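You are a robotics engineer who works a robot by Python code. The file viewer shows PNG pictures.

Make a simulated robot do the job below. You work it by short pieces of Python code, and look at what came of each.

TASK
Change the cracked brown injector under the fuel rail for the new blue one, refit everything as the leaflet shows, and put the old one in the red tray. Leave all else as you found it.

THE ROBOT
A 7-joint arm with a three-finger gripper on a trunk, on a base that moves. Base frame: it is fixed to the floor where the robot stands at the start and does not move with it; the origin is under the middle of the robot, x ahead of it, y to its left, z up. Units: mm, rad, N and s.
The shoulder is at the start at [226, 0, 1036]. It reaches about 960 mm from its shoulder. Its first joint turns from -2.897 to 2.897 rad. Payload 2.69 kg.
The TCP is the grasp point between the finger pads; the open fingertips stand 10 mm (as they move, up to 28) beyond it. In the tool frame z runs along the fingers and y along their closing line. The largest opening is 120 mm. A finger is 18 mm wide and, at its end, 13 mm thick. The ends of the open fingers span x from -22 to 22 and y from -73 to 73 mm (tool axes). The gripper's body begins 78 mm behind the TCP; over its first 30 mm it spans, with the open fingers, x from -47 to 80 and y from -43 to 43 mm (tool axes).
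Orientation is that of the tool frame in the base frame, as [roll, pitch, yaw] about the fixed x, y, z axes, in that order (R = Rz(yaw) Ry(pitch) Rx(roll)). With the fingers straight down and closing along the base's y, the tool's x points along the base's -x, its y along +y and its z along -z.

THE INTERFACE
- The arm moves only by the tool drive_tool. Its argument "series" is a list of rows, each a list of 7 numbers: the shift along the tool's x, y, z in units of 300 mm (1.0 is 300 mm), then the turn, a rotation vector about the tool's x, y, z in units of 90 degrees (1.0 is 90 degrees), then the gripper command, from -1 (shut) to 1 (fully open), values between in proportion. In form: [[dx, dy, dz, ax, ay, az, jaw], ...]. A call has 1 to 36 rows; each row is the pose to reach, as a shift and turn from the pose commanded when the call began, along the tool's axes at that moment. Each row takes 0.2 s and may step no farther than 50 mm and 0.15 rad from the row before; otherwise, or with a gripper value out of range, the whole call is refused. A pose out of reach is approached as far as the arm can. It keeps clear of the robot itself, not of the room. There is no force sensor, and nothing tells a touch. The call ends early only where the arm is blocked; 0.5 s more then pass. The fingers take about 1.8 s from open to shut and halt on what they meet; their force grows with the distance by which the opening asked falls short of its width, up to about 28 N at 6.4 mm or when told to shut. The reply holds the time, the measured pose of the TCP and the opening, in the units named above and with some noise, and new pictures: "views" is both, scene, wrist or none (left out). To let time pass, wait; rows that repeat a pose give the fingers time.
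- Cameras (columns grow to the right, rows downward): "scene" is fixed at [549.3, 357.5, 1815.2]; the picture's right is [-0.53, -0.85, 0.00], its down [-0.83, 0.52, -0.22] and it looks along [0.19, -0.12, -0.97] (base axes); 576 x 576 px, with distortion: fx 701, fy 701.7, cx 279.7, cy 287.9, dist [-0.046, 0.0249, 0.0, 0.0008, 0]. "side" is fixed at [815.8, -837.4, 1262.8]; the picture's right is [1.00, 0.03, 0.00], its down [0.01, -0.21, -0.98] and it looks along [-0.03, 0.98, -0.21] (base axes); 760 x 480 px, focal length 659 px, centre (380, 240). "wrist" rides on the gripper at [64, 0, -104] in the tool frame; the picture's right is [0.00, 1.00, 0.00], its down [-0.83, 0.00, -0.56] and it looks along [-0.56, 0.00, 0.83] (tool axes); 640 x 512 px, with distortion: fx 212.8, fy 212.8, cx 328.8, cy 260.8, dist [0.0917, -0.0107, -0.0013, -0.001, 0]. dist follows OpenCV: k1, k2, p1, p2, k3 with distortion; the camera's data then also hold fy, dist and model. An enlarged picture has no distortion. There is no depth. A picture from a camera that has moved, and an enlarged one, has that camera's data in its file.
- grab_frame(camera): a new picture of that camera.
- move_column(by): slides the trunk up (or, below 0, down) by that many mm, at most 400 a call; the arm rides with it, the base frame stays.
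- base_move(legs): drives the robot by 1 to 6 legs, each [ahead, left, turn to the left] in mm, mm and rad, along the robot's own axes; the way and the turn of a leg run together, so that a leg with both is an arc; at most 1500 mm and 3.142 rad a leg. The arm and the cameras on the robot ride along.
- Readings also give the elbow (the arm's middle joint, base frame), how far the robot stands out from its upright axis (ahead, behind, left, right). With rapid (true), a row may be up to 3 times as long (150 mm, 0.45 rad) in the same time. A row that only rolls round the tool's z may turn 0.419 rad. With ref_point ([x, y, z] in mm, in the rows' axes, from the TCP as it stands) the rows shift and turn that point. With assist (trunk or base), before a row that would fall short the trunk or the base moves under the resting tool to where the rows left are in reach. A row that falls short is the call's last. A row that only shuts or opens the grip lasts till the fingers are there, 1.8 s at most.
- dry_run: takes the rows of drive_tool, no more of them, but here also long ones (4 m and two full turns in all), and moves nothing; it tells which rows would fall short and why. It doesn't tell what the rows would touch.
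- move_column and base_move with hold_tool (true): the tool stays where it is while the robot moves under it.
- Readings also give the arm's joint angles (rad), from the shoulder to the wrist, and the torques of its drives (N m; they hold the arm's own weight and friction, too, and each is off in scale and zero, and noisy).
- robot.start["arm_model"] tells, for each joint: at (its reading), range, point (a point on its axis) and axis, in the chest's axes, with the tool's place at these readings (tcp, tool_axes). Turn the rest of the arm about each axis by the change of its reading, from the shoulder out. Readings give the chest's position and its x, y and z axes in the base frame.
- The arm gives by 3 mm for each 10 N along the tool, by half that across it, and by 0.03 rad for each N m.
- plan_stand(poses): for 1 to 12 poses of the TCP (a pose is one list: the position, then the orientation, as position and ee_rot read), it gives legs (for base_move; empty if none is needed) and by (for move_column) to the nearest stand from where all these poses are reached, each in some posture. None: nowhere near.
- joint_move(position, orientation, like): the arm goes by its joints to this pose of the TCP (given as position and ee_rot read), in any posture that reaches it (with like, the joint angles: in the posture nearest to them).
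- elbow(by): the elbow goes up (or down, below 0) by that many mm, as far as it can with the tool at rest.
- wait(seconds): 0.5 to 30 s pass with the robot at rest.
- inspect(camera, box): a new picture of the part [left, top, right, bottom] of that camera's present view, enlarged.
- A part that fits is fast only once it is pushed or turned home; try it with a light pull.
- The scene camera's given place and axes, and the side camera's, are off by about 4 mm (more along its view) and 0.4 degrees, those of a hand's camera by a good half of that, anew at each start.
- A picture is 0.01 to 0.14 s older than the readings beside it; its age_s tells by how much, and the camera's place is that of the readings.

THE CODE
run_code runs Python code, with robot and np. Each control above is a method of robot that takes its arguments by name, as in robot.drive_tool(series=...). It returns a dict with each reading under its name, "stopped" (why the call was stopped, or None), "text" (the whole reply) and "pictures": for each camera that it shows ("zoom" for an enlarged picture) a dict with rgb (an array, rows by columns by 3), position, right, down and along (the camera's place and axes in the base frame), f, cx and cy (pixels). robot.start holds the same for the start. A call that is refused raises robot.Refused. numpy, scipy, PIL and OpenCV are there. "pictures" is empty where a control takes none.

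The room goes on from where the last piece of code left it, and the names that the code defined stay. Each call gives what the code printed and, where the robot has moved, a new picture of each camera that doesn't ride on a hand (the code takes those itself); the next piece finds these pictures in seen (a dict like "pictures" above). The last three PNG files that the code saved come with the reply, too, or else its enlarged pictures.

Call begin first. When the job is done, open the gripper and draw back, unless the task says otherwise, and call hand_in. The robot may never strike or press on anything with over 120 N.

Request:
begin()

```text
The code runs in /workdir/runs/start0.
clock: 0.0
position: [387.9, 398.9, 1070.7]
ee_rot: [3.141, 0.001, -3.141]
grip_width: 120.0
joint angles: [-0.258, 1.833, -1.059, 1.78, -1.176, 1.991, -0.948]
joint torques: [1.06, 13.27, 8.44, -2.55, -0.13, -0.29, 0.01]
elbow: [551.8, 120.8, 1146.3]
trunk travel left (down, up): [-613.0, 0.0]
robot x, y, heading: [-0.8, 2.3, -0.001]
stands out: [619.0, 306.0, 481.0, 306.0]
chest position: [125.1, -1.4, 1036.5]
chest axes: [[1.0, 0.0, 0.0], [0.0, 1.0, 0.0], [0.0, 0.0, 1.0]]
at 0 s; pictures: scene, side
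```

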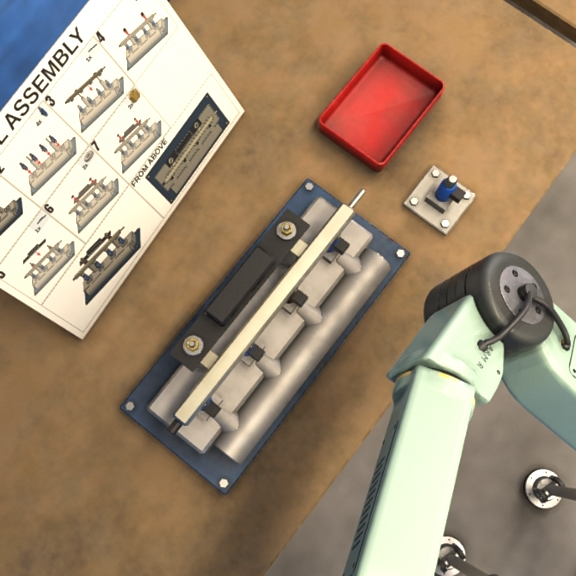

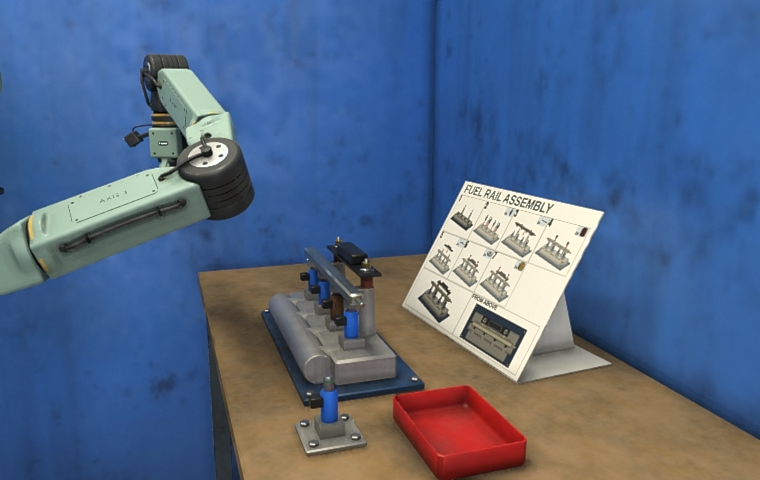

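```python
print(robot.start.keys())
print(robot.start['arm_model'])
from PIL import Image
def sv(p,name):
    Image.fromarray(np.asarray(p['rgb']).astype('uint8')).save(name)
r=robot.inspect(camera='side',box=[400,170,610,390]); sv(r['pictures']['zoom'],'a.png'); print(r['text'])
r=robot.inspect(camera='side',box=[250,220,430,410]); sv(r['pictures']['zoom'],'b.png')
r=robot.inspect(camera='scene',box=[0,0,260,340]); sv(r['pictures']['zoom'],'c.png')
```

```text
dict_keys(['stopped', 'text', 'clock', 'position', 'ee_rot', 'grip_width', 'joint angles', 'joint torques', 'elbow', 'trunk travel left (down, up)', 'robot x, y, heading', 'stands out', 'chest position', 'chest axes', 'pictures', 'arm_model'])
{'at': [-0.25901, 1.83225, -1.05907, 1.78024, -1.17565, 1.99212, -0.94824], 'range': [[-2.86234, 2.86234], [-1.15192, 2.16421], [-2.56563, 2.56563], [0.03491, 2.56563], [-2.86234, 2.86234], [-2.00713, 2.00713], [-3.00197, 3.00197]], 'point': [[100.0, 0.0, 100.0], [100.0, 0.0, 0.0], [200.9, 26.7, 27.9], [424.0, 117.6, 109.7], [392.4, 217.5, 169.2], [262.1, 399.0, 269.3], [262.1, 399.0, 199.3]], 'axis': [[0.0, 0.0, -1.0], [0.2561, -0.9667, 0.0], [0.9338, 0.2474, 0.2584], [-0.0924, -0.531, 0.8423], [-0.5322, 0.7413, 0.409], [-0.8123, -0.5833, 0.0001], [-0.0001, -0.0001, -1.0]], 'slides': [False, False, False, False, False, False, False], 'tcp': [262.1, 399.0, 33.9], 'tool_axes': [[-1.0, -0.0002, 0.0001], [-0.0002, 1.0, -0.0001], [-0.0001, -0.0001, -1.0]]}
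2.18 times; it has an f, cx and cy of its own
at 0 s; pictures: a.png, b.png, c.png
```

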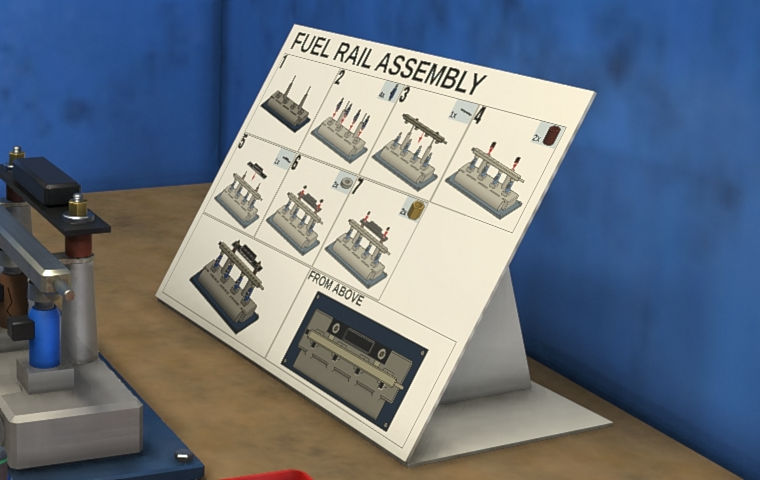

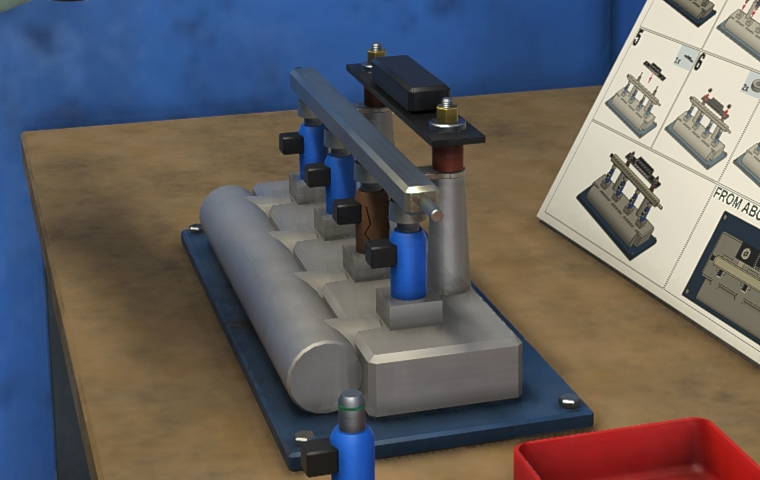

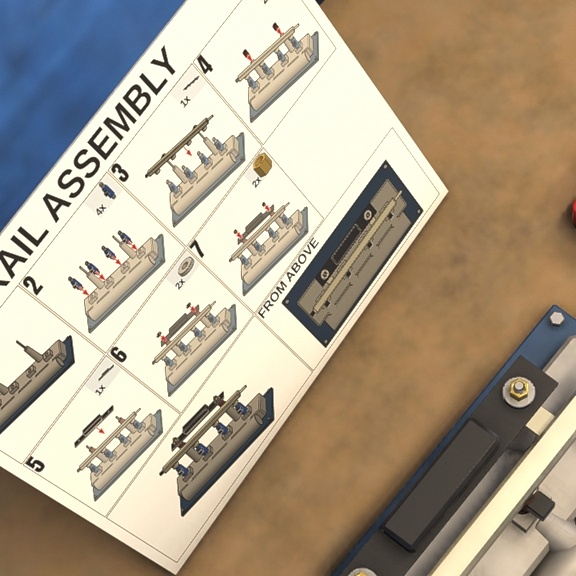

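```python
def zoom(cam,box,name=None):
    r=robot.inspect(camera=cam,box=[int(b) for b in box]); p=r['pictures']['zoom']
    if name: sv(p,name)
    return p
zoom('side',[445,190,545,270],'a.png')
zoom('side',[500,200,600,280],'b.png')
zoom('side',[425,230,535,305],'c.png')
```

```text
at 0 s; pictures: a.png, b.png, c.png
```

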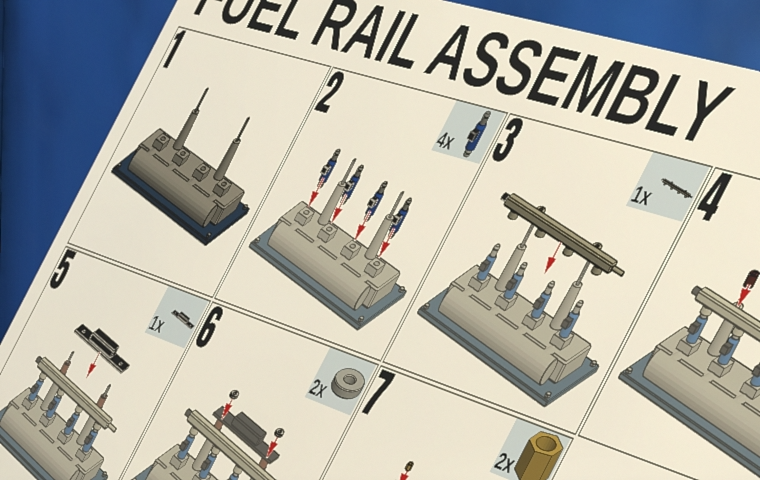

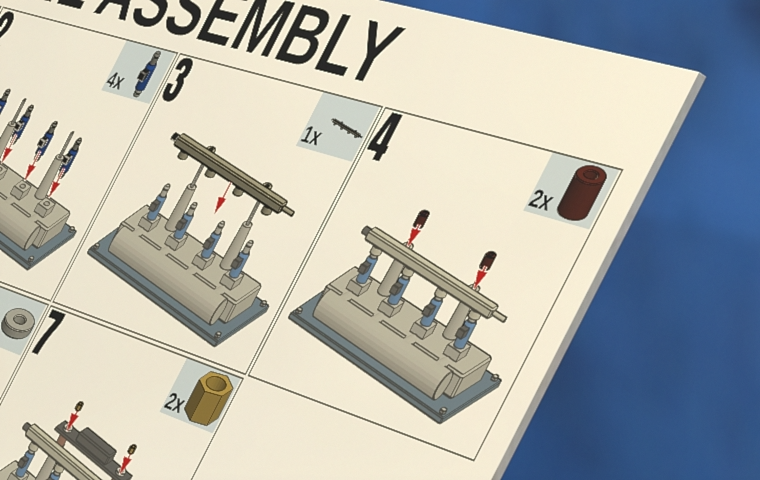

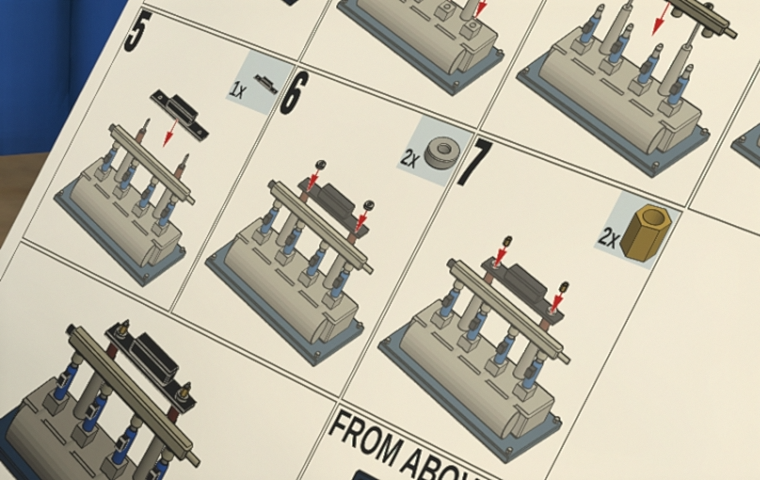

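```python
zoom('side',[405,265,545,380],'a.png')
zoom('scene',[240,170,400,330],'b.png')
zoom('scene',[130,300,290,460],'c.png')
```

```text
at 0 s; pictures: a.png, b.png, c.png
```

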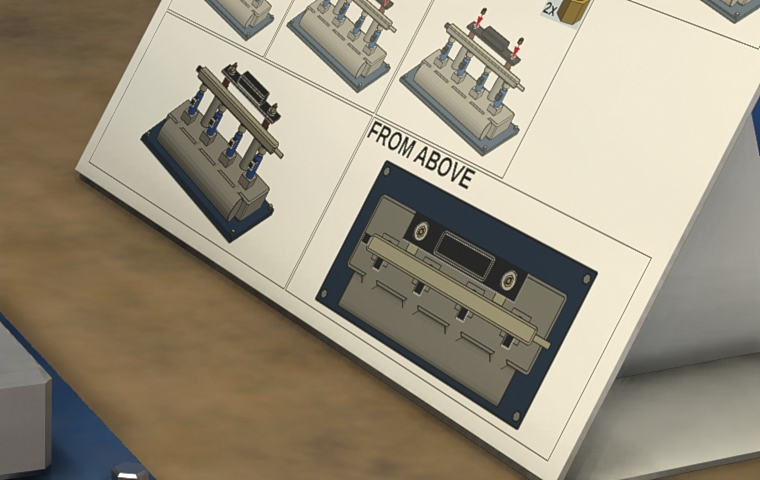

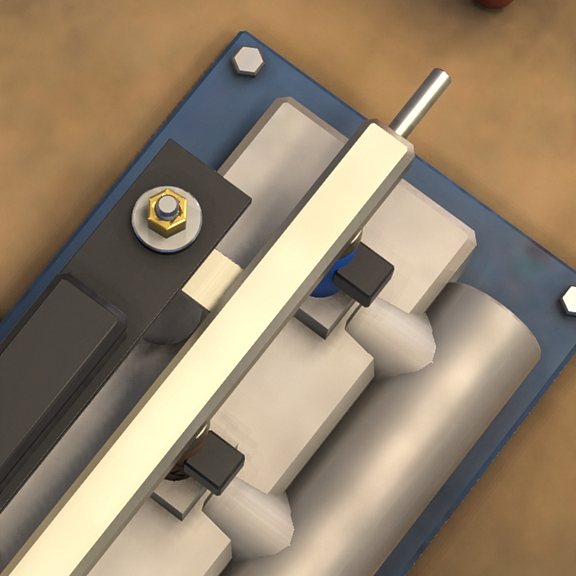

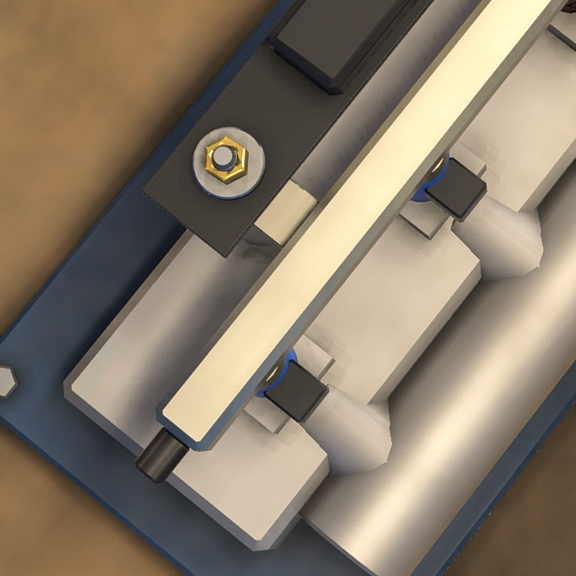

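```python
import cv2
p=zoom('side',[340,245,400,305],'a.png')
print({k:v for k,v in p.items() if k!='rgb'})
zoom('side',[290,365,380,460],'b.png')
r=robot.grab_frame(camera='wrist'); sv(r['pictures']['wrist'],'c.png')
print({k:v for k,v in r['pictures']['wrist'].items() if k!='rgb'})
print({k:v for k,v in robot.start['pictures']['scene'].items() if k!='rgb'})
print({k:v for k,v in robot.start['pictures']['side'].items() if k!='rgb'})
print(r['text'])
```

```text
{'position': array([ 815.8, -837.4, 1262.8]), 'right': array([0.9995, 0.0326, 0.    ]), 'down': array([ 0.0068, -0.2097, -0.9777]), 'along': array([-0.0319,  0.9772, -0.2098]), 'f': 5275.2, 'cx': 460.0, 'cy': -40.0, 'age_s': 0.093}
{'position': array([ 323.9,  398.3, 1174.1]), 'right': array([-5.8e-03,  1.0e+00, -6.0e-04]), 'down': array([0.8313, 0.0052, 0.5559]), 'along': array([ 0.5559,  0.0028, -0.8313]), 'f': 212.8, 'cx': 328.8, 'cy': 260.8, 'fy': 212.8, 'dist': array([ 0.0917, -0.0107, -0.0013, -0.001 ,  0.    ]), 'model': 'radial', 'age_s': 0.09}
{'position': array([ 549.3,  357.5, 1815.2]), 'right': array([-0.5314, -0.8471,  0.    ]), 'down': array([-0.8259,  0.5181, -0.2226]), 'along': array([ 0.1885, -0.1183, -0.9749]), 'f': 701.0, 'cx': 279.7, 'cy': 287.9, 'fy': 701.7, 'dist': array([-0.046 ,  0.0249,  0.    ,  0.0008,  0.    ]), 'model': 'radial', 'age_s': 0.087}
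{'position': array([ 815.8, -837.4, 1262.8]), 'right': array([0.9995, 0.0326, 0.    ]), 'down': array([ 0.0068, -0.2097, -0.9777]), 'along': array([-0.0319,  0.9772, -0.2098]), 'f': 659.4, 'cx': 380.0, 'cy': 240.0, 'age_s': 0.093}
taken
at 0 s; pictures: a.png, b.png, c.png
```

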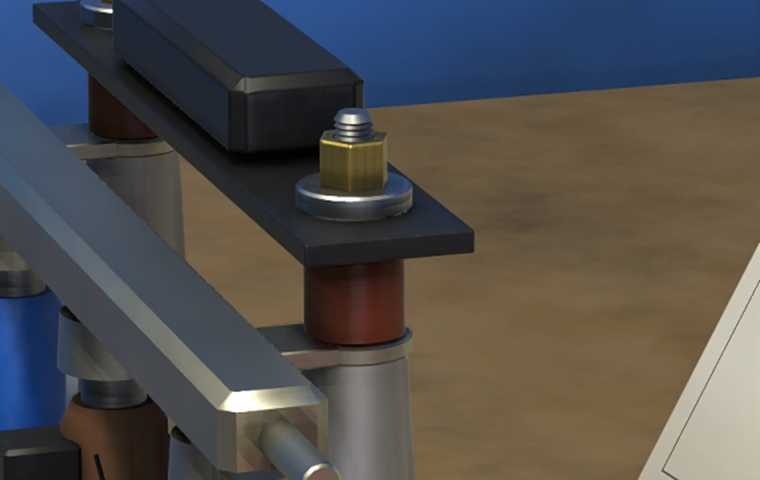

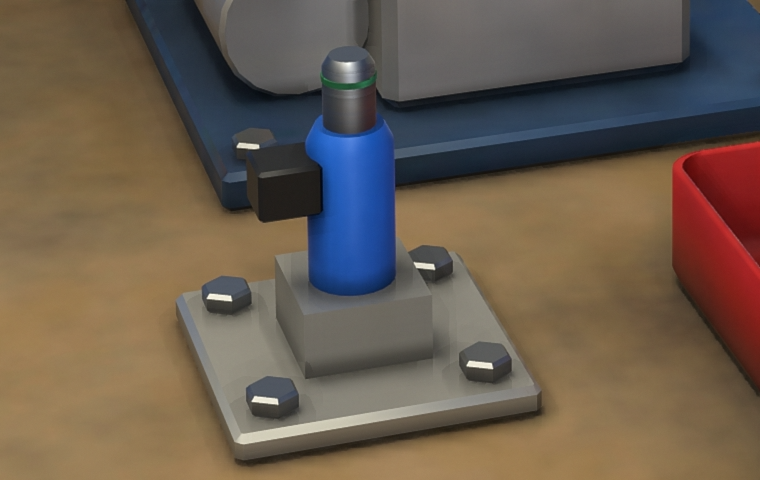

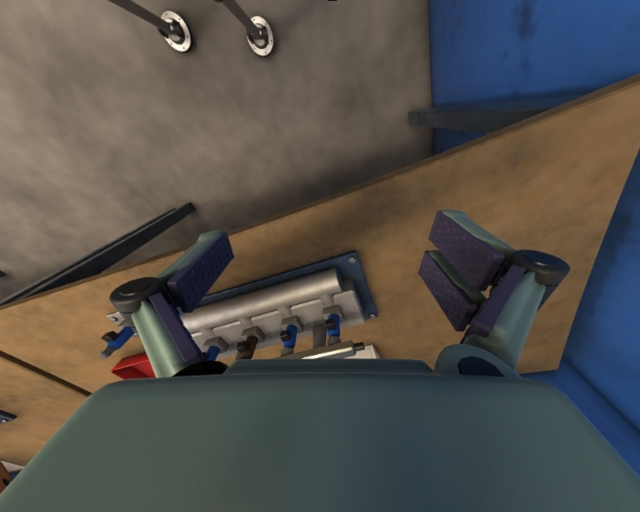

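```python
from scipy.spatial.transform import Rotation as Rot
np.set_printoptions(precision=2,suppress=True,linewidth=160)
def ray(p,u,v):
    fy=p.get('fy',p['f'])
    if 'dist' in p and p['dist'] is not None:
        K=np.array([[p['f'],0,p['cx']],[0,fy,p['cy']],[0,0,1.]])
        x,y=cv2.undistortPointsIter(np.array([[[u,v]]],float),K,np.array(p['dist'],float),None,None,(cv2.TERM_CRITERIA_COUNT|cv2.TERM_CRITERIA_EPS,100,1e-9))[0,0]
    else:
        x,y=(u-p['cx'])/p['f'],(v-p['cy'])/fy
    d=np.array(p['right'])*x+np.array(p['down'])*y+np.array(p['along'])
    return np.array(p['position'],float),d/np.linalg.norm(d)
def proj(p,P):
    q=np.array(P,float)-p['position']
    x,y,z=q@p['right'],q@p['down'],q@p['along']
    x/=z;y/=z
    if 'dist' in p and p['dist'] is not None:
        k1,k2,p1,p2,k3=p['dist']; r2=x*x+y*y; s=1+k1*r2+k2*r2*r2+k3*r2**3
        x,y=x*s+2*p1*x*y+p2*(r2+2*x*x), y*s+p1*(r2+2*y*y)+2*p2*x*y
    return np.array([p['cx']+p['f']*x,p['cy']+p.get('fy',p['f'])*y])
def tri(*obs):
    A=np.zeros((3,3));b=np.zeros(3);rs=[]
    for p,u,v in obs:
        o,d=ray(p,u,v);M=np.eye(3)-np.outer(d,d);A+=M;b+=M@o;rs.append((o,M))
    X=np.linalg.solve(A,b)
    return X,[round(float(np.linalg.norm(M@(X-o))),2) for o,M in rs]
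def onz(p,u,v,z):
    o,d=ray(p,u,v);return o+d*(z-o[2])/d[2]
s1=zoom('scene',[240,170,400,330]);s2=zoom('scene',[130,300,290,460])
d1=zoom('side',[340,245,400,305]); d2=zoom('side',[250,220,430,410]); d3=zoom('side',[290,365,380,460])
s3=zoom('scene',[390,150,490,250],'a.png')
d4=zoom('side',[295,230,375,310],'b.png')
d5=zoom('side',[300,280,380,360],'c.png')
print('studA',tri((s1,168,205),(d1,352,111)))
print('studB',tri((s2,224,156),(d2,376,45)))
print('bolt',tri((s1,248,61),(d2,568,400)))
print('pipe',tri((s1,442,73),(d2,436,216)))
```

```text
studA (array([ 762.21,  211.8 , 1006.51]), [2.89, 2.89])
studB (array([ 700.54,  380.76, 1005.67]), [3.36, 3.36])
bolt (array([841.33, 120.75, 838.63]), [3.48, 3.48])
pipe (array([762.47,  94.7 , 964.27]), [3.61, 3.61])
at 0 s; pictures: a.png, b.png, c.png
```

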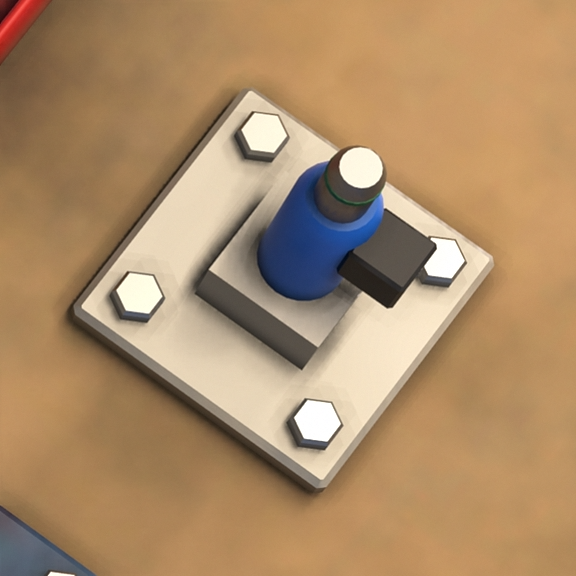

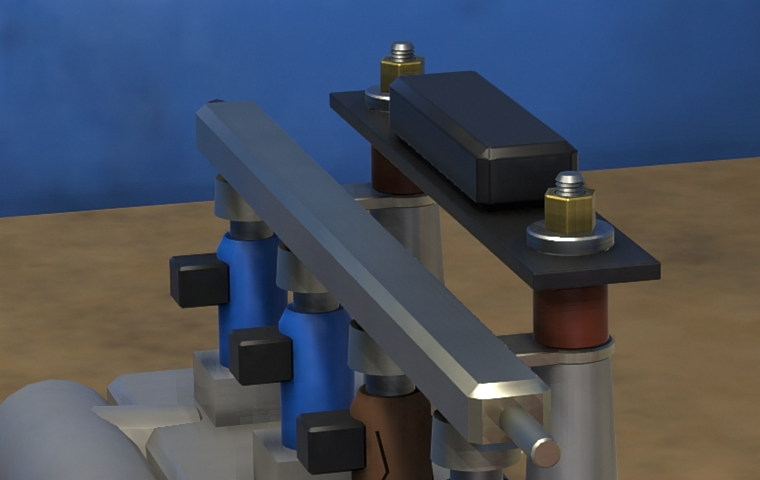

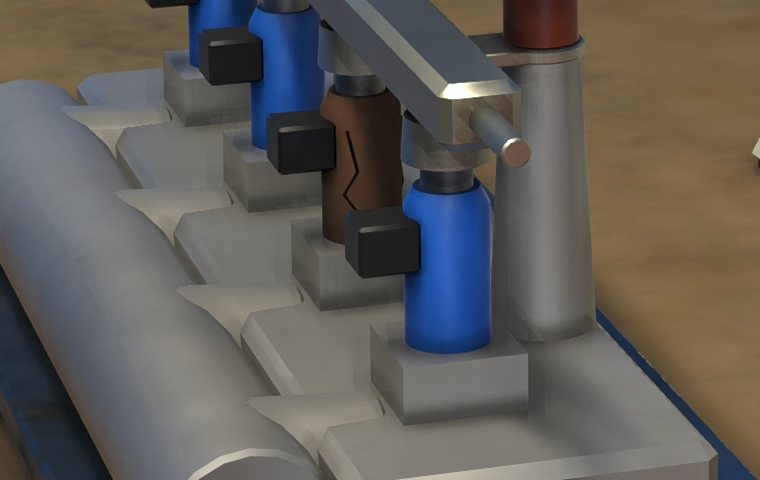

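```python
P=[];E=[]
for i in range(8):
    r=robot.wait(seconds=0.5);P.append(r['position']);E.append(r['ee_rot'])
print(r['text']);print(np.array(P));print(np.array(E).tolist())
S=robot.start['pictures']['scene'];D=robot.start['pictures']['side']
print('newinj top',tri((s3,361,167),(d3,349,54)))
print('stand corner',tri((s3,250,92),(d3,540,392)), tri((s3,492,263),(d3,238,440)))
print('plate corner',tri((s1,244,33),(d2,592,412)))
for n,(u,v) in dict(tray1=(384,45),tray2=(444,84),tray3=(379,168),tray4=(318,123)).items(): print(n,onz(S,u,v,860))
for n,(u,v) in dict(leaf1=(244,111),leaf2=(82,337),edge1=(265,575),edge2=(575,165),pl1=(307,179),pl2=(410,254),pl3=(225,493),pl4=(120,407)).items(): print(n,onz(S,u,v,825))
for n,(u,v) in dict(far1=(199,272),far2=(430,255),edge=(243,479)).items(): print(n,onz(D,u,v,825))
```

```text
clock: 4.1
position: [387.9, 398.8, 1070.7]
ee_rot: [3.141, 0.001, -3.141]
grip_width: 120.0
joint angles: [-0.258, 1.833, -1.059, 1.78, -1.176, 1.991, -0.948]
joint torques: [0.8, 13.08, 8.12, -2.85, -0.13, -0.28, 0.02]
elbow: [551.8, 120.8, 1146.3]
trunk travel left (down, up): [-613.0, 0.0]
robot x, y, heading: [-0.8, 2.3, -0.001]
stands out: [619.0, 306.0, 481.0, 306.0]
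chest position: [125.1, -1.4, 1036.5]
chest axes: [[1.0, 0.0, 0.0], [0.0, 1.0, 0.0], [0.0, 0.0, 1.0]]
[[ 387.8  398.8 1070.6]
 [ 387.9  398.9 1070.7]
 [ 387.9  398.8 1070.7]
 [ 387.9  398.9 1070.7]
 [ 387.9  398.9 1070.7]
 [ 387.9  398.9 1070.7]
 [ 387.9  398.8 1070.7]
 [ 387.9  398.8 1070.7]]
[[3.141, 0.001, -3.141], [3.141, 0.001, -3.141], [3.141, 0.001, -3.141], [3.141, 0.001, -3.141], [3.141, 0.001, -3.141], [3.141, 0.001, -3.141], [3.141, 0.001, -3.141], [3.141, 0.001, -3.141]]
newinj top (array([725.51, -36.53, 909.96]), [2.58, 2.58])
stand corner (array([775.03, -59.37, 828.09]), [1.94, 1.94]) (array([701.78, -85.69, 828.34]), [2.54, 2.54])
plate corner (array([855.05, 114.34, 833.57]), [2.57, 2.57])
tray1 [971.46 -95.29 860.  ]
tray2 [ 869.14 -135.15  860.  ]
tray3 [808.8   23.86 860.  ]
tray4 [915.86  60.6  860.  ]
leaf1 [1006.9   135.45  825.  ]
leaf2 [830.2  515.52 825.  ]
edge1 [418.82 462.6  825.  ]
edge2 [ 664.4  -245.05  825.  ]
pl1 [861.12 113.4  825.  ]
pl2 [682.36  48.35 825.  ]
pl3 [537.66 452.89 825.  ]
pl4 [714.86 517.63 825.  ]
far1 [295.16 793.12 825.  ]
far2 [ 898.9  1001.98  825.  ]
edge [ 631.81 -143.32  825.  ]
at 4 s; pictures: scene, side
```

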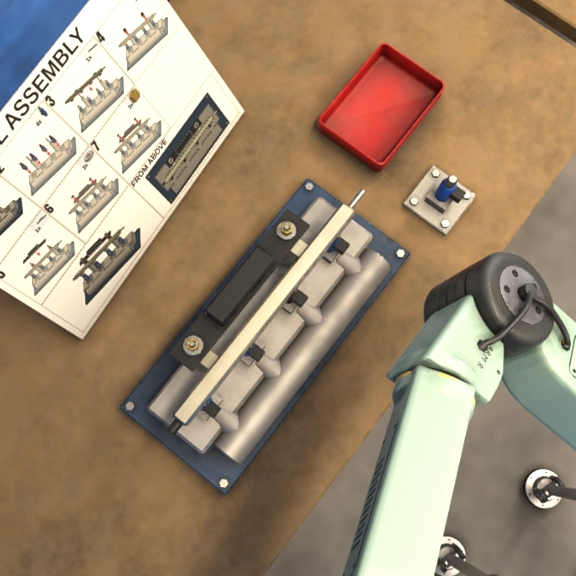

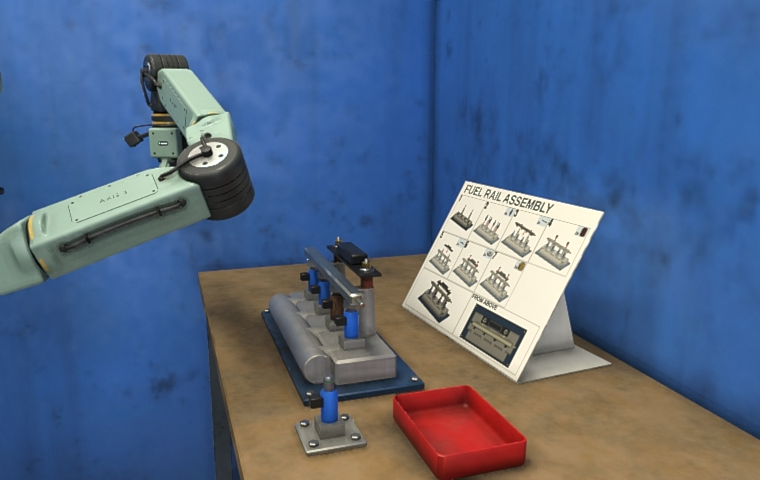

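```python
R0=np.diag([-1.,1,-1])
def RY(deg): return Rot.from_euler('z',deg,degrees=True).as_matrix()@R0
def Rm(r): return Rot.from_euler('xyz',r['ee_rot']).as_matrix()
def yaw_of(R): 
    M=R@R0.T; return np.degrees(np.arctan2(M[1,0],M[0,0]))
class St: pass
st=St(); st.p=np.array(r['position'],float); st.R=Rm(r); st.jaw=1.0; st.r=r
def J(w): return float(np.clip(w/60.-1,-1,1))
def rep(r=None):
    r=r or st.r
    e=Rot.from_matrix(Rm(r)@st.R.T).as_rotvec()
    print('t%.0f'%r['clock'],'pos',np.array(r['position']),'err',np.array(r['position'])-st.p,'rerr(mrad)',np.round(e*1000),'yaw %.1f'%yaw_of(Rm(r)),'grip',r['grip_width'],'stop',r['stopped'])
def repj(r=None):
    r=r or st.r
    print(' q',r['joint angles'],'tq',r['joint torques'],'elbow',r['elbow'],'chest',r['chest position'])
def send(poses,**kw):
    # poses: list of (p,R,jaw) absolute commanded
    for i in range(0,len(poses),36):
        ch=poses[i:i+36];rows=[]
        for p,R,j in ch:
            d=st.R.T@(np.array(p)-st.p)/300
            a=Rot.from_matrix(st.R.T@R).as_rotvec()/(np.pi/2)
            rows.append([float(x) for x in (*d,*a,j)])
        r=robot.drive_tool(series=rows,**kw); st.r=r
        st.p,st.R,st.jaw=np.array(ch[-1][0],float),ch[-1][1],ch[-1][2]
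        if r['stopped']:
            print('STOPPED',r['text']); return r
    return r
def path(p0,Ra,p1,Rb,j,step=25,astep=0.12):
    rv=Rot.from_matrix(Rb@Ra.T).as_rotvec()
    n=int(max(1,np.ceil(np.linalg.norm(p1-p0)/step),np.ceil(np.linalg.norm(rv)/astep)))
    return [(p0+(p1-p0)*k/n,Rot.from_rotvec(rv*k/n).as_matrix()@Ra,j) for k in range(1,n+1)]
def go(p=None,yaw=None,jaw=None,R=None,step=25,astep=0.12,hold=1,quiet=False):
    p=st.p.copy() if p is None else np.array(p,float)
    R=(st.R if yaw is None else RY(yaw)) if R is None else R
    j=st.jaw if jaw is None else jaw
    ps=path(st.p,st.R,p,R,j,step,astep); ps+= [ps[-1]]*hold
    r=send(ps)
    if not quiet: rep()
    return r
def grip(w,quiet=False):
    r=send([(st.p,st.R,J(w))]*3)
    if not quiet: rep()
    return r
r=robot.elbow(by=150); st.r=r; print(r['text'])
go([387.9,398.9,1120]); 
go([600,250,1120],yaw=20); repj()
```

```text
clock: 5.3
position: [387.8, 398.9, 1070.6]
ee_rot: [3.141, 0.001, -3.141]
grip_width: 120.0
joint angles: [-0.11, 2.161, -1.286, 1.778, -0.932, 1.684, -1.129]
joint torques: [1.21, 10.34, 8.19, -5.58, -0.18, -0.19, 0.03]
elbow: [513.8, 65.9, 1242.9]
out of reach, approached as far as the arm can: row 1
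trunk travel left (down, up): [-613.0, 0.0]
robot x, y, heading: [-0.8, 2.3, -0.001]
stands out: [592.0, 306.0, 481.0, 306.0]
chest position: [126.9, 1.6, 1034.8]
chest axes: [[1.0, 0.0, -0.0002], [0.0, 1.0, 0.0], [0.0002, 0.0, 1.0]]
t6 pos [ 389.   398.9 1118.2] err [ 1.1  0.  -1.8] rerr(mrad) [-0.  2. -0.] yaw 0.0 grip 120.0 stop None
t9 pos [ 599.7  249.4 1119.8] err [-0.3 -0.6 -0.2] rerr(mrad) [2. 5. 2.] yaw 20.1 grip 120.0 stop None
 q [0.304, 1.963, -1.084, 1.602, -1.114, 2.004, -1.99] tq [0.5, 13.34, 7.65, -3.16, -0.17, -0.23, 0.06] elbow [548.5, -68.1, 1192.1] chest [126.0, 0.3, 1036.3]
at 9 s; pictures: scene, side
```

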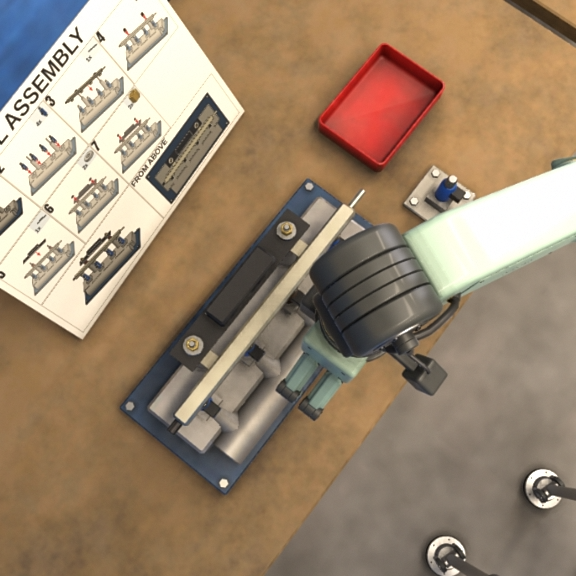

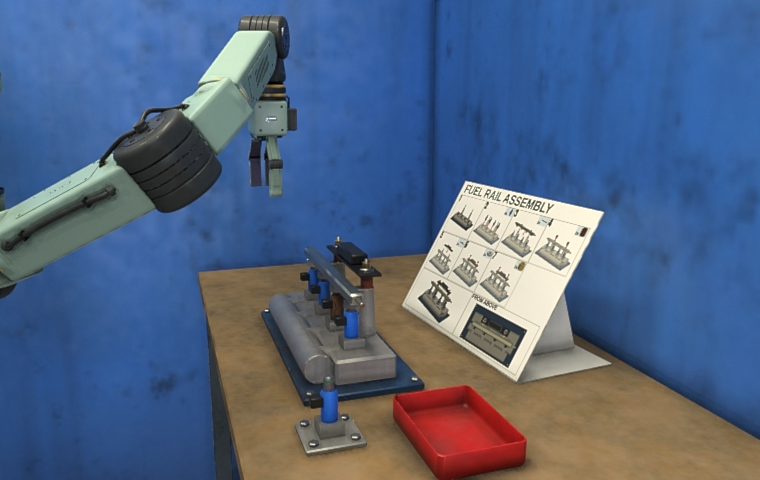

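```python
go([660,150,1090],yaw=-78); repj()
def zat(cam,P,half,name=None,base=None):
    b=base or (S if cam=='scene' else D)
    if cam=='wrist' and base is None: b=robot.grab_frame(camera='wrist')['pictures']['wrist']
    u,v=proj(b,P)
    hx=half; hy=half*b['rgb'].shape[0]/b['rgb'].shape[1]
    H,W=b['rgb'].shape[:2]
    u=np.clip(u,hx,W-hx);v=np.clip(v,hy,H-hy)
    return zoom(cam,[round(u-hx),round(v-hy),round(u+hx),round(v+hy)],name)
def mont(ps,name,cols=2,scale=1):
    ims=[np.asarray(p['rgb'] if isinstance(p,dict) else p) for p in ps]
    h=max(i.shape[0] for i in ims);w=max(i.shape[1] for i in ims)
    rows=(len(ims)+cols-1)//cols
    M=np.zeros((rows*h,cols*w,3),np.uint8)
    for k,i in enumerate(ims):
        M[(k//cols)*h:(k//cols)*h+i.shape[0],(k%cols)*w:(k%cols)*w+i.shape[1]]=i
    if scale!=1: M=cv2.resize(M,None,fx=scale,fy=scale,interpolation=cv2.INTER_AREA)
    Image.fromarray(M).save(name)
FG={};FW={}
for w in [120,60,30,14,0]:
    r=grip(w); FG[w]=(zat('side',st.p+[0,0,15],63),r); FW[w]=zoom('wrist',[220,170,440,346])
mont([FG[w][0] for w in [60,30,14,0]],'a.png'); sv(FG[120][0],'b.png'); mont([FW[w] for w in [60,30,14,0]],'c.png')
print(proj(FG[0][0],st.r['position']),FG[0][0]['f'])
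```

```text
t12 pos [ 659.2  148.3 1089.9] err [-0.8 -1.7 -0.1] rerr(mrad) [ 5.  3. -3.] yaw -78.2 grip 120.0 stop None
 q [0.628, 2.068, -1.243, 1.641, -1.031, 1.82, -0.611] tq [0.58, 12.26, 8.16, -4.46, -0.23, -0.16, -0.03] elbow [496.6, -153.0, 1214.6] chest [124.9, 0.6, 1035.8]
t13 pos [ 659.2  148.4 1089.8] err [-0.8 -1.6 -0.2] rerr(mrad) [ 5.  3. -1.] yaw -78.1 grip 120.0 stop None
t15 pos [ 659.2  148.4 1089.8] err [-0.8 -1.6 -0.2] rerr(mrad) [ 5.  3. -1.] yaw -78.1 grip 59.9 stop None
t16 pos [ 659.2  148.3 1089.8] err [-0.8 -1.7 -0.2] rerr(mrad) [ 5.  3. -1.] yaw -78.1 grip 29.9 stop None
t17 pos [ 659.2  148.4 1089.8] err [-0.8 -1.6 -0.2] rerr(mrad) [ 5.  3. -1.] yaw -78.1 grip 13.7 stop None
t19 pos [ 659.2  148.4 1089.8] err [-0.8 -1.6 -0.2] rerr(mrad) [ 5.  3. -1.] yaw -78.1 grip 0.0 stop None
[376.16 301.1 ] 3977.3
at 19 s; pictures: scene, side, a.png, b.png, c.png
```

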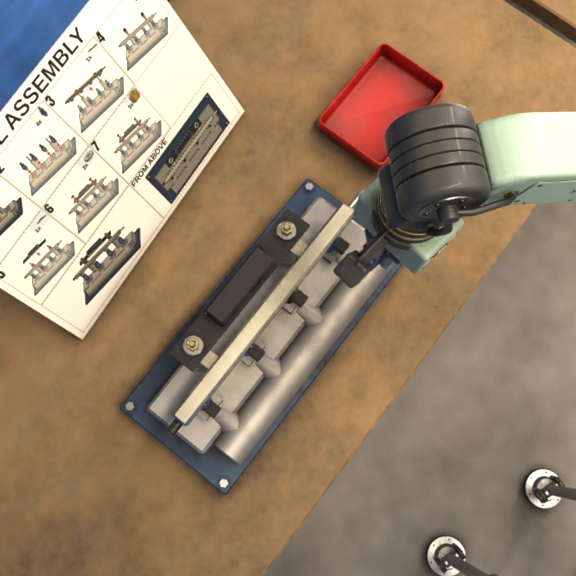

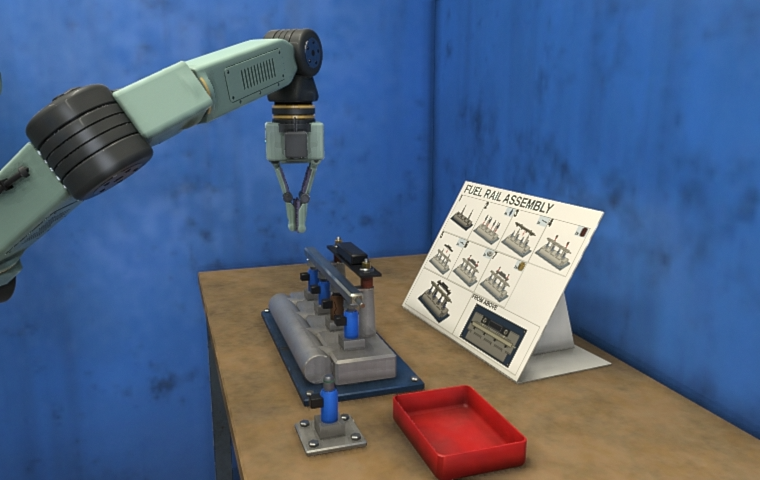

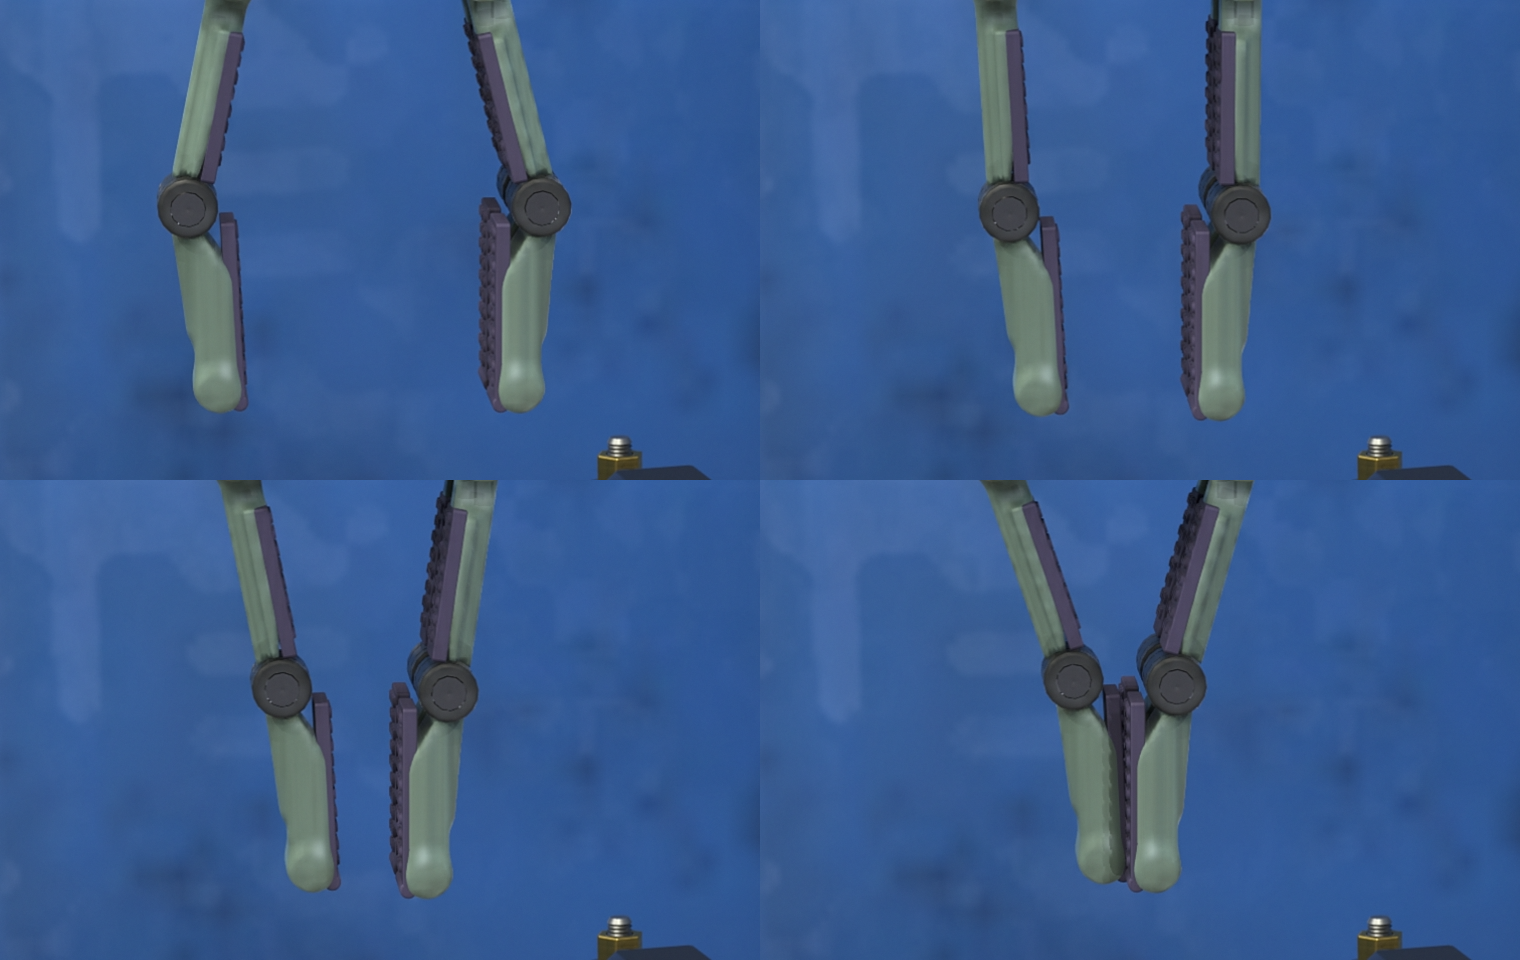

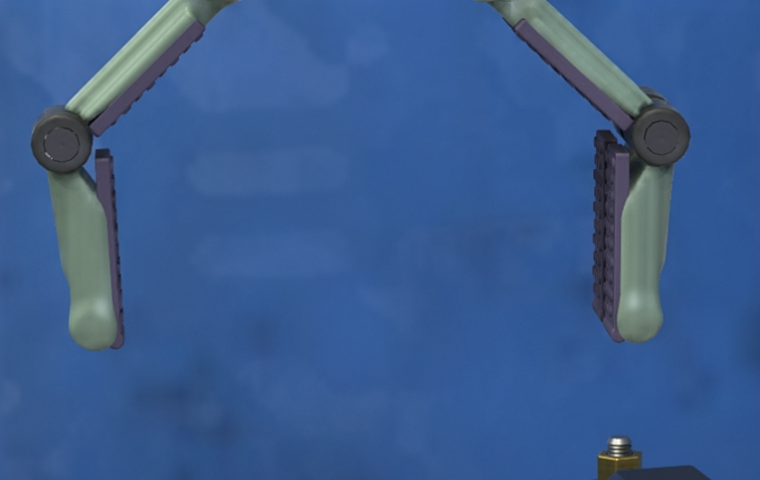

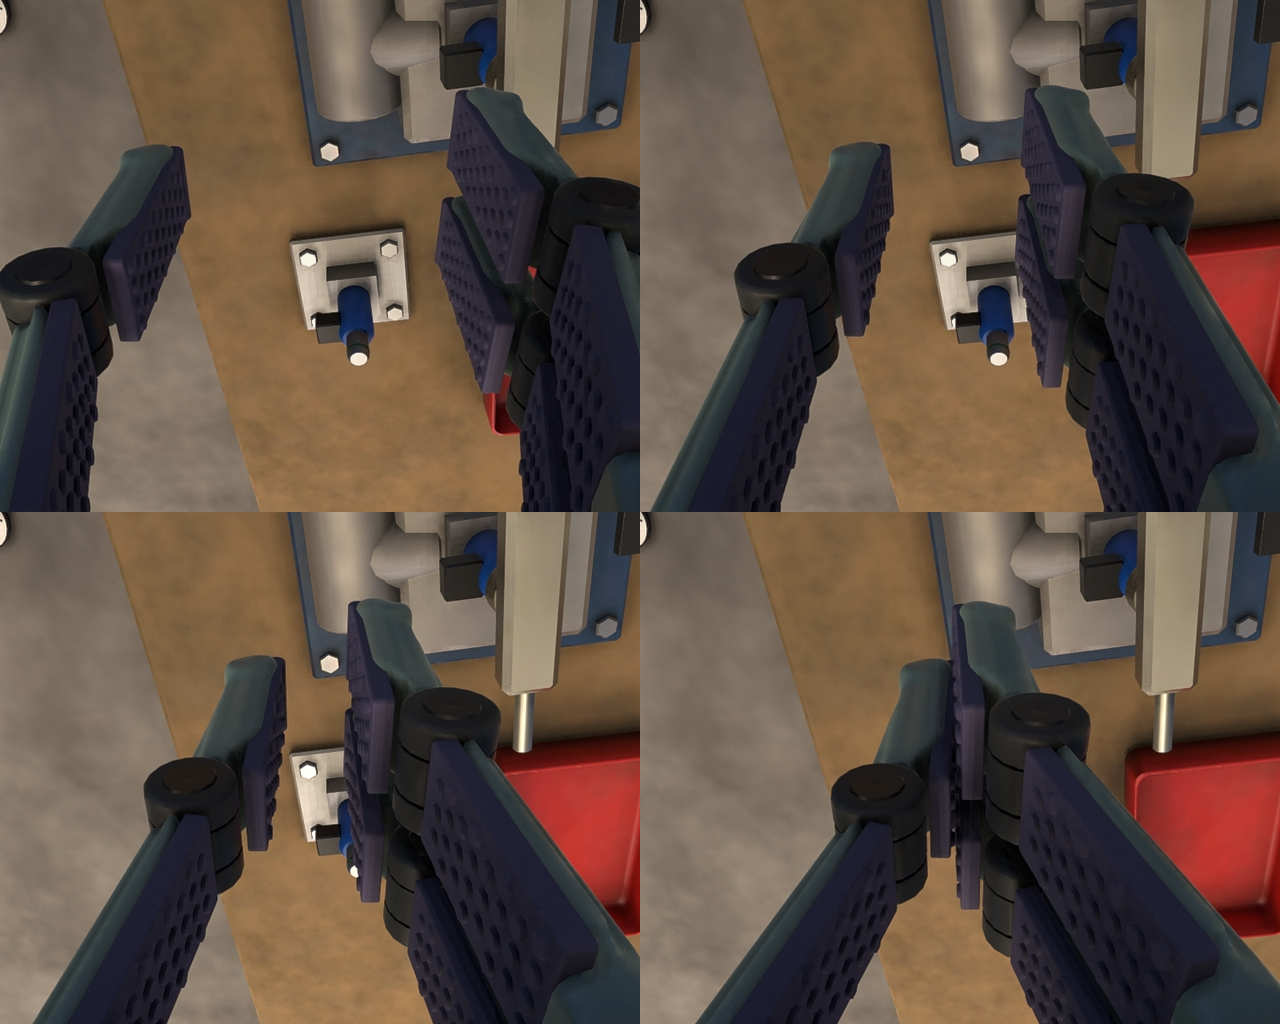

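```python
def meas(): return np.array(st.r['position'],float),Rm(st.r)
def fine(p,yaw=None,R=None,n=5,tol=0.25,atol=0.002,gain=0.9,quiet=False,mask=(1,1,1)):
    p=np.array(p,float); R=RY(yaw) if R is None else R
    for i in range(n+1):
        mp,mR=meas(); e=(p-mp)*np.array(mask); er=Rot.from_matrix(R@mR.T).as_rotvec()
        if (np.abs(e).max()<tol and np.abs(er).max()<atol) or i==n: break
        if np.linalg.norm(e)>8 or np.linalg.norm(er)>0.06: print('fine: large error',e,er); break
        r=send([(st.p+gain*e,Rot.from_rotvec(gain*er).as_matrix()@st.R,st.jaw)]*2)
        if r['stopped']: break
    if not quiet: print('fine',i,'at',mp,'res',-e,'rres',np.round(-er*1000,1),'grip',st.r['grip_width'])
def wframe():
    r=robot.grab_frame(camera='wrist'); return r['pictures']['wrist']
def wz(P,half=53,name=None,base=None):
    p=zat('wrist',P,half,name,base or wframe()); p['tcp'],p['R']=meas(); return p
A=np.array([762.2,211.8,1006.5]);B=np.array([700.5,380.8,1005.7])
grip(70)
CA={}
go([762,212,1090],yaw=20); repj()
for y in [20,-70,-160,-250]:
    go([762,212,1060],yaw=y,astep=0.14); fine([762,212,1060],y); repj()
    CA[y]=wz(A)
    print(proj(CA[y],A))
mont([CA[y] for y in CA],'a.png')
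```

```text
t20 pos [ 659.2  148.4 1089.8] err [-0.8 -1.6 -0.2] rerr(mrad) [ 5.  3. -1.] yaw -78.1 grip 70.6 stop None
t24 pos [ 761.6  210.9 1088.7] err [-0.4 -1.1 -1.3] rerr(mrad) [-1. -1.  4.] yaw 20.2 grip 70.6 stop None
 q [0.236, 1.929, -1.262, 1.136, -1.353, 1.988, -2.489] tq [0.68, 17.41, 7.59, -1.48, -0.12, -0.17, -0.03] elbow [556.9, -44.9, 1171.8] chest [124.9, 0.6, 1035.8]
t25 pos [ 761.3  211.8 1058.9] err [-0.7 -0.2 -1.1] rerr(mrad) [-1. -1.  4.] yaw 20.2 grip 70.6 stop None
fine 5 at [ 762.9  212.  1059.6] res [ 0.9 -0.  -0.4] rres [-1.2 -1.5 -2.5] grip 70.6
 q [0.272, 1.918, -1.323, 1.21, -1.318, 1.915, -2.466] tq [1.07, 17.12, 7.98, -1.63, -0.05, -0.21, -0.03] elbow [558.5, -54.9, 1166.3] chest [126.7, -0.5, 1035.8]
[318.04 254.26]
t31 pos [ 761.8  211.8 1059.4] err [-0.2 -0.2 -0.6] rerr(mrad) [-1.  0. -5.] yaw -70.3 grip 70.6 stop None
fine 5 at [ 760.2  213.2 1060.7] res [-1.8  1.2  0.7] rres [-4.1 -6.4 -0.8] grip 70.6
 q [0.293, 2.002, -1.436, 1.225, -1.206, 1.827, -0.913] tq [1.52, 17.15, 7.7, -2.73, -0.21, -0.33, 0.01] elbow [547.2, -60.6, 1189.4] chest [126.7, -0.5, 1035.8]
[319.61 253.78]
t36 pos [ 761.1  211.3 1058. ] err [-0.9 -0.7 -2. ] rerr(mrad) [-4.  3. -1.] yaw -160.1 grip 70.6 stop None
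fine 5 at [ 762.   211.8 1060. ] res [-0.  -0.2 -0. ] rres [-3.1  1.  -2.1] grip 70.6
 q [0.295, 2.046, -1.504, 1.208, -1.14, 1.792, 0.63] tq [1.22, 17.14, 8.3, -2.96, -0.07, -0.25, 0.04] elbow [541.1, -57.6, 1202.8] chest [125.8, 0.0, 1036.9]
[320.74 252.57]
t42 pos [ 762.5  212.  1058.9] err [ 0.5  0.  -1.1] rerr(mrad) [ 2.  3. -0.] yaw 110.0 grip 70.6 stop None
fine 5 at [ 763.   213.9 1059.8] res [ 1.   1.9 -0.2] rres [-4.2  8.7 -0.3] grip 70.6
 q [0.288, 2.086, -1.564, 1.196, -1.086, 1.766, 2.18] tq [0.86, 16.8, 7.38, -3.49, -0.2, -0.25, 0.03] elbow [536.3, -58.3, 1211.7] chest [125.9, 0.1, 1036.3]
[320.65 255.32]
at 44 s; pictures: scene, side, a.png
```

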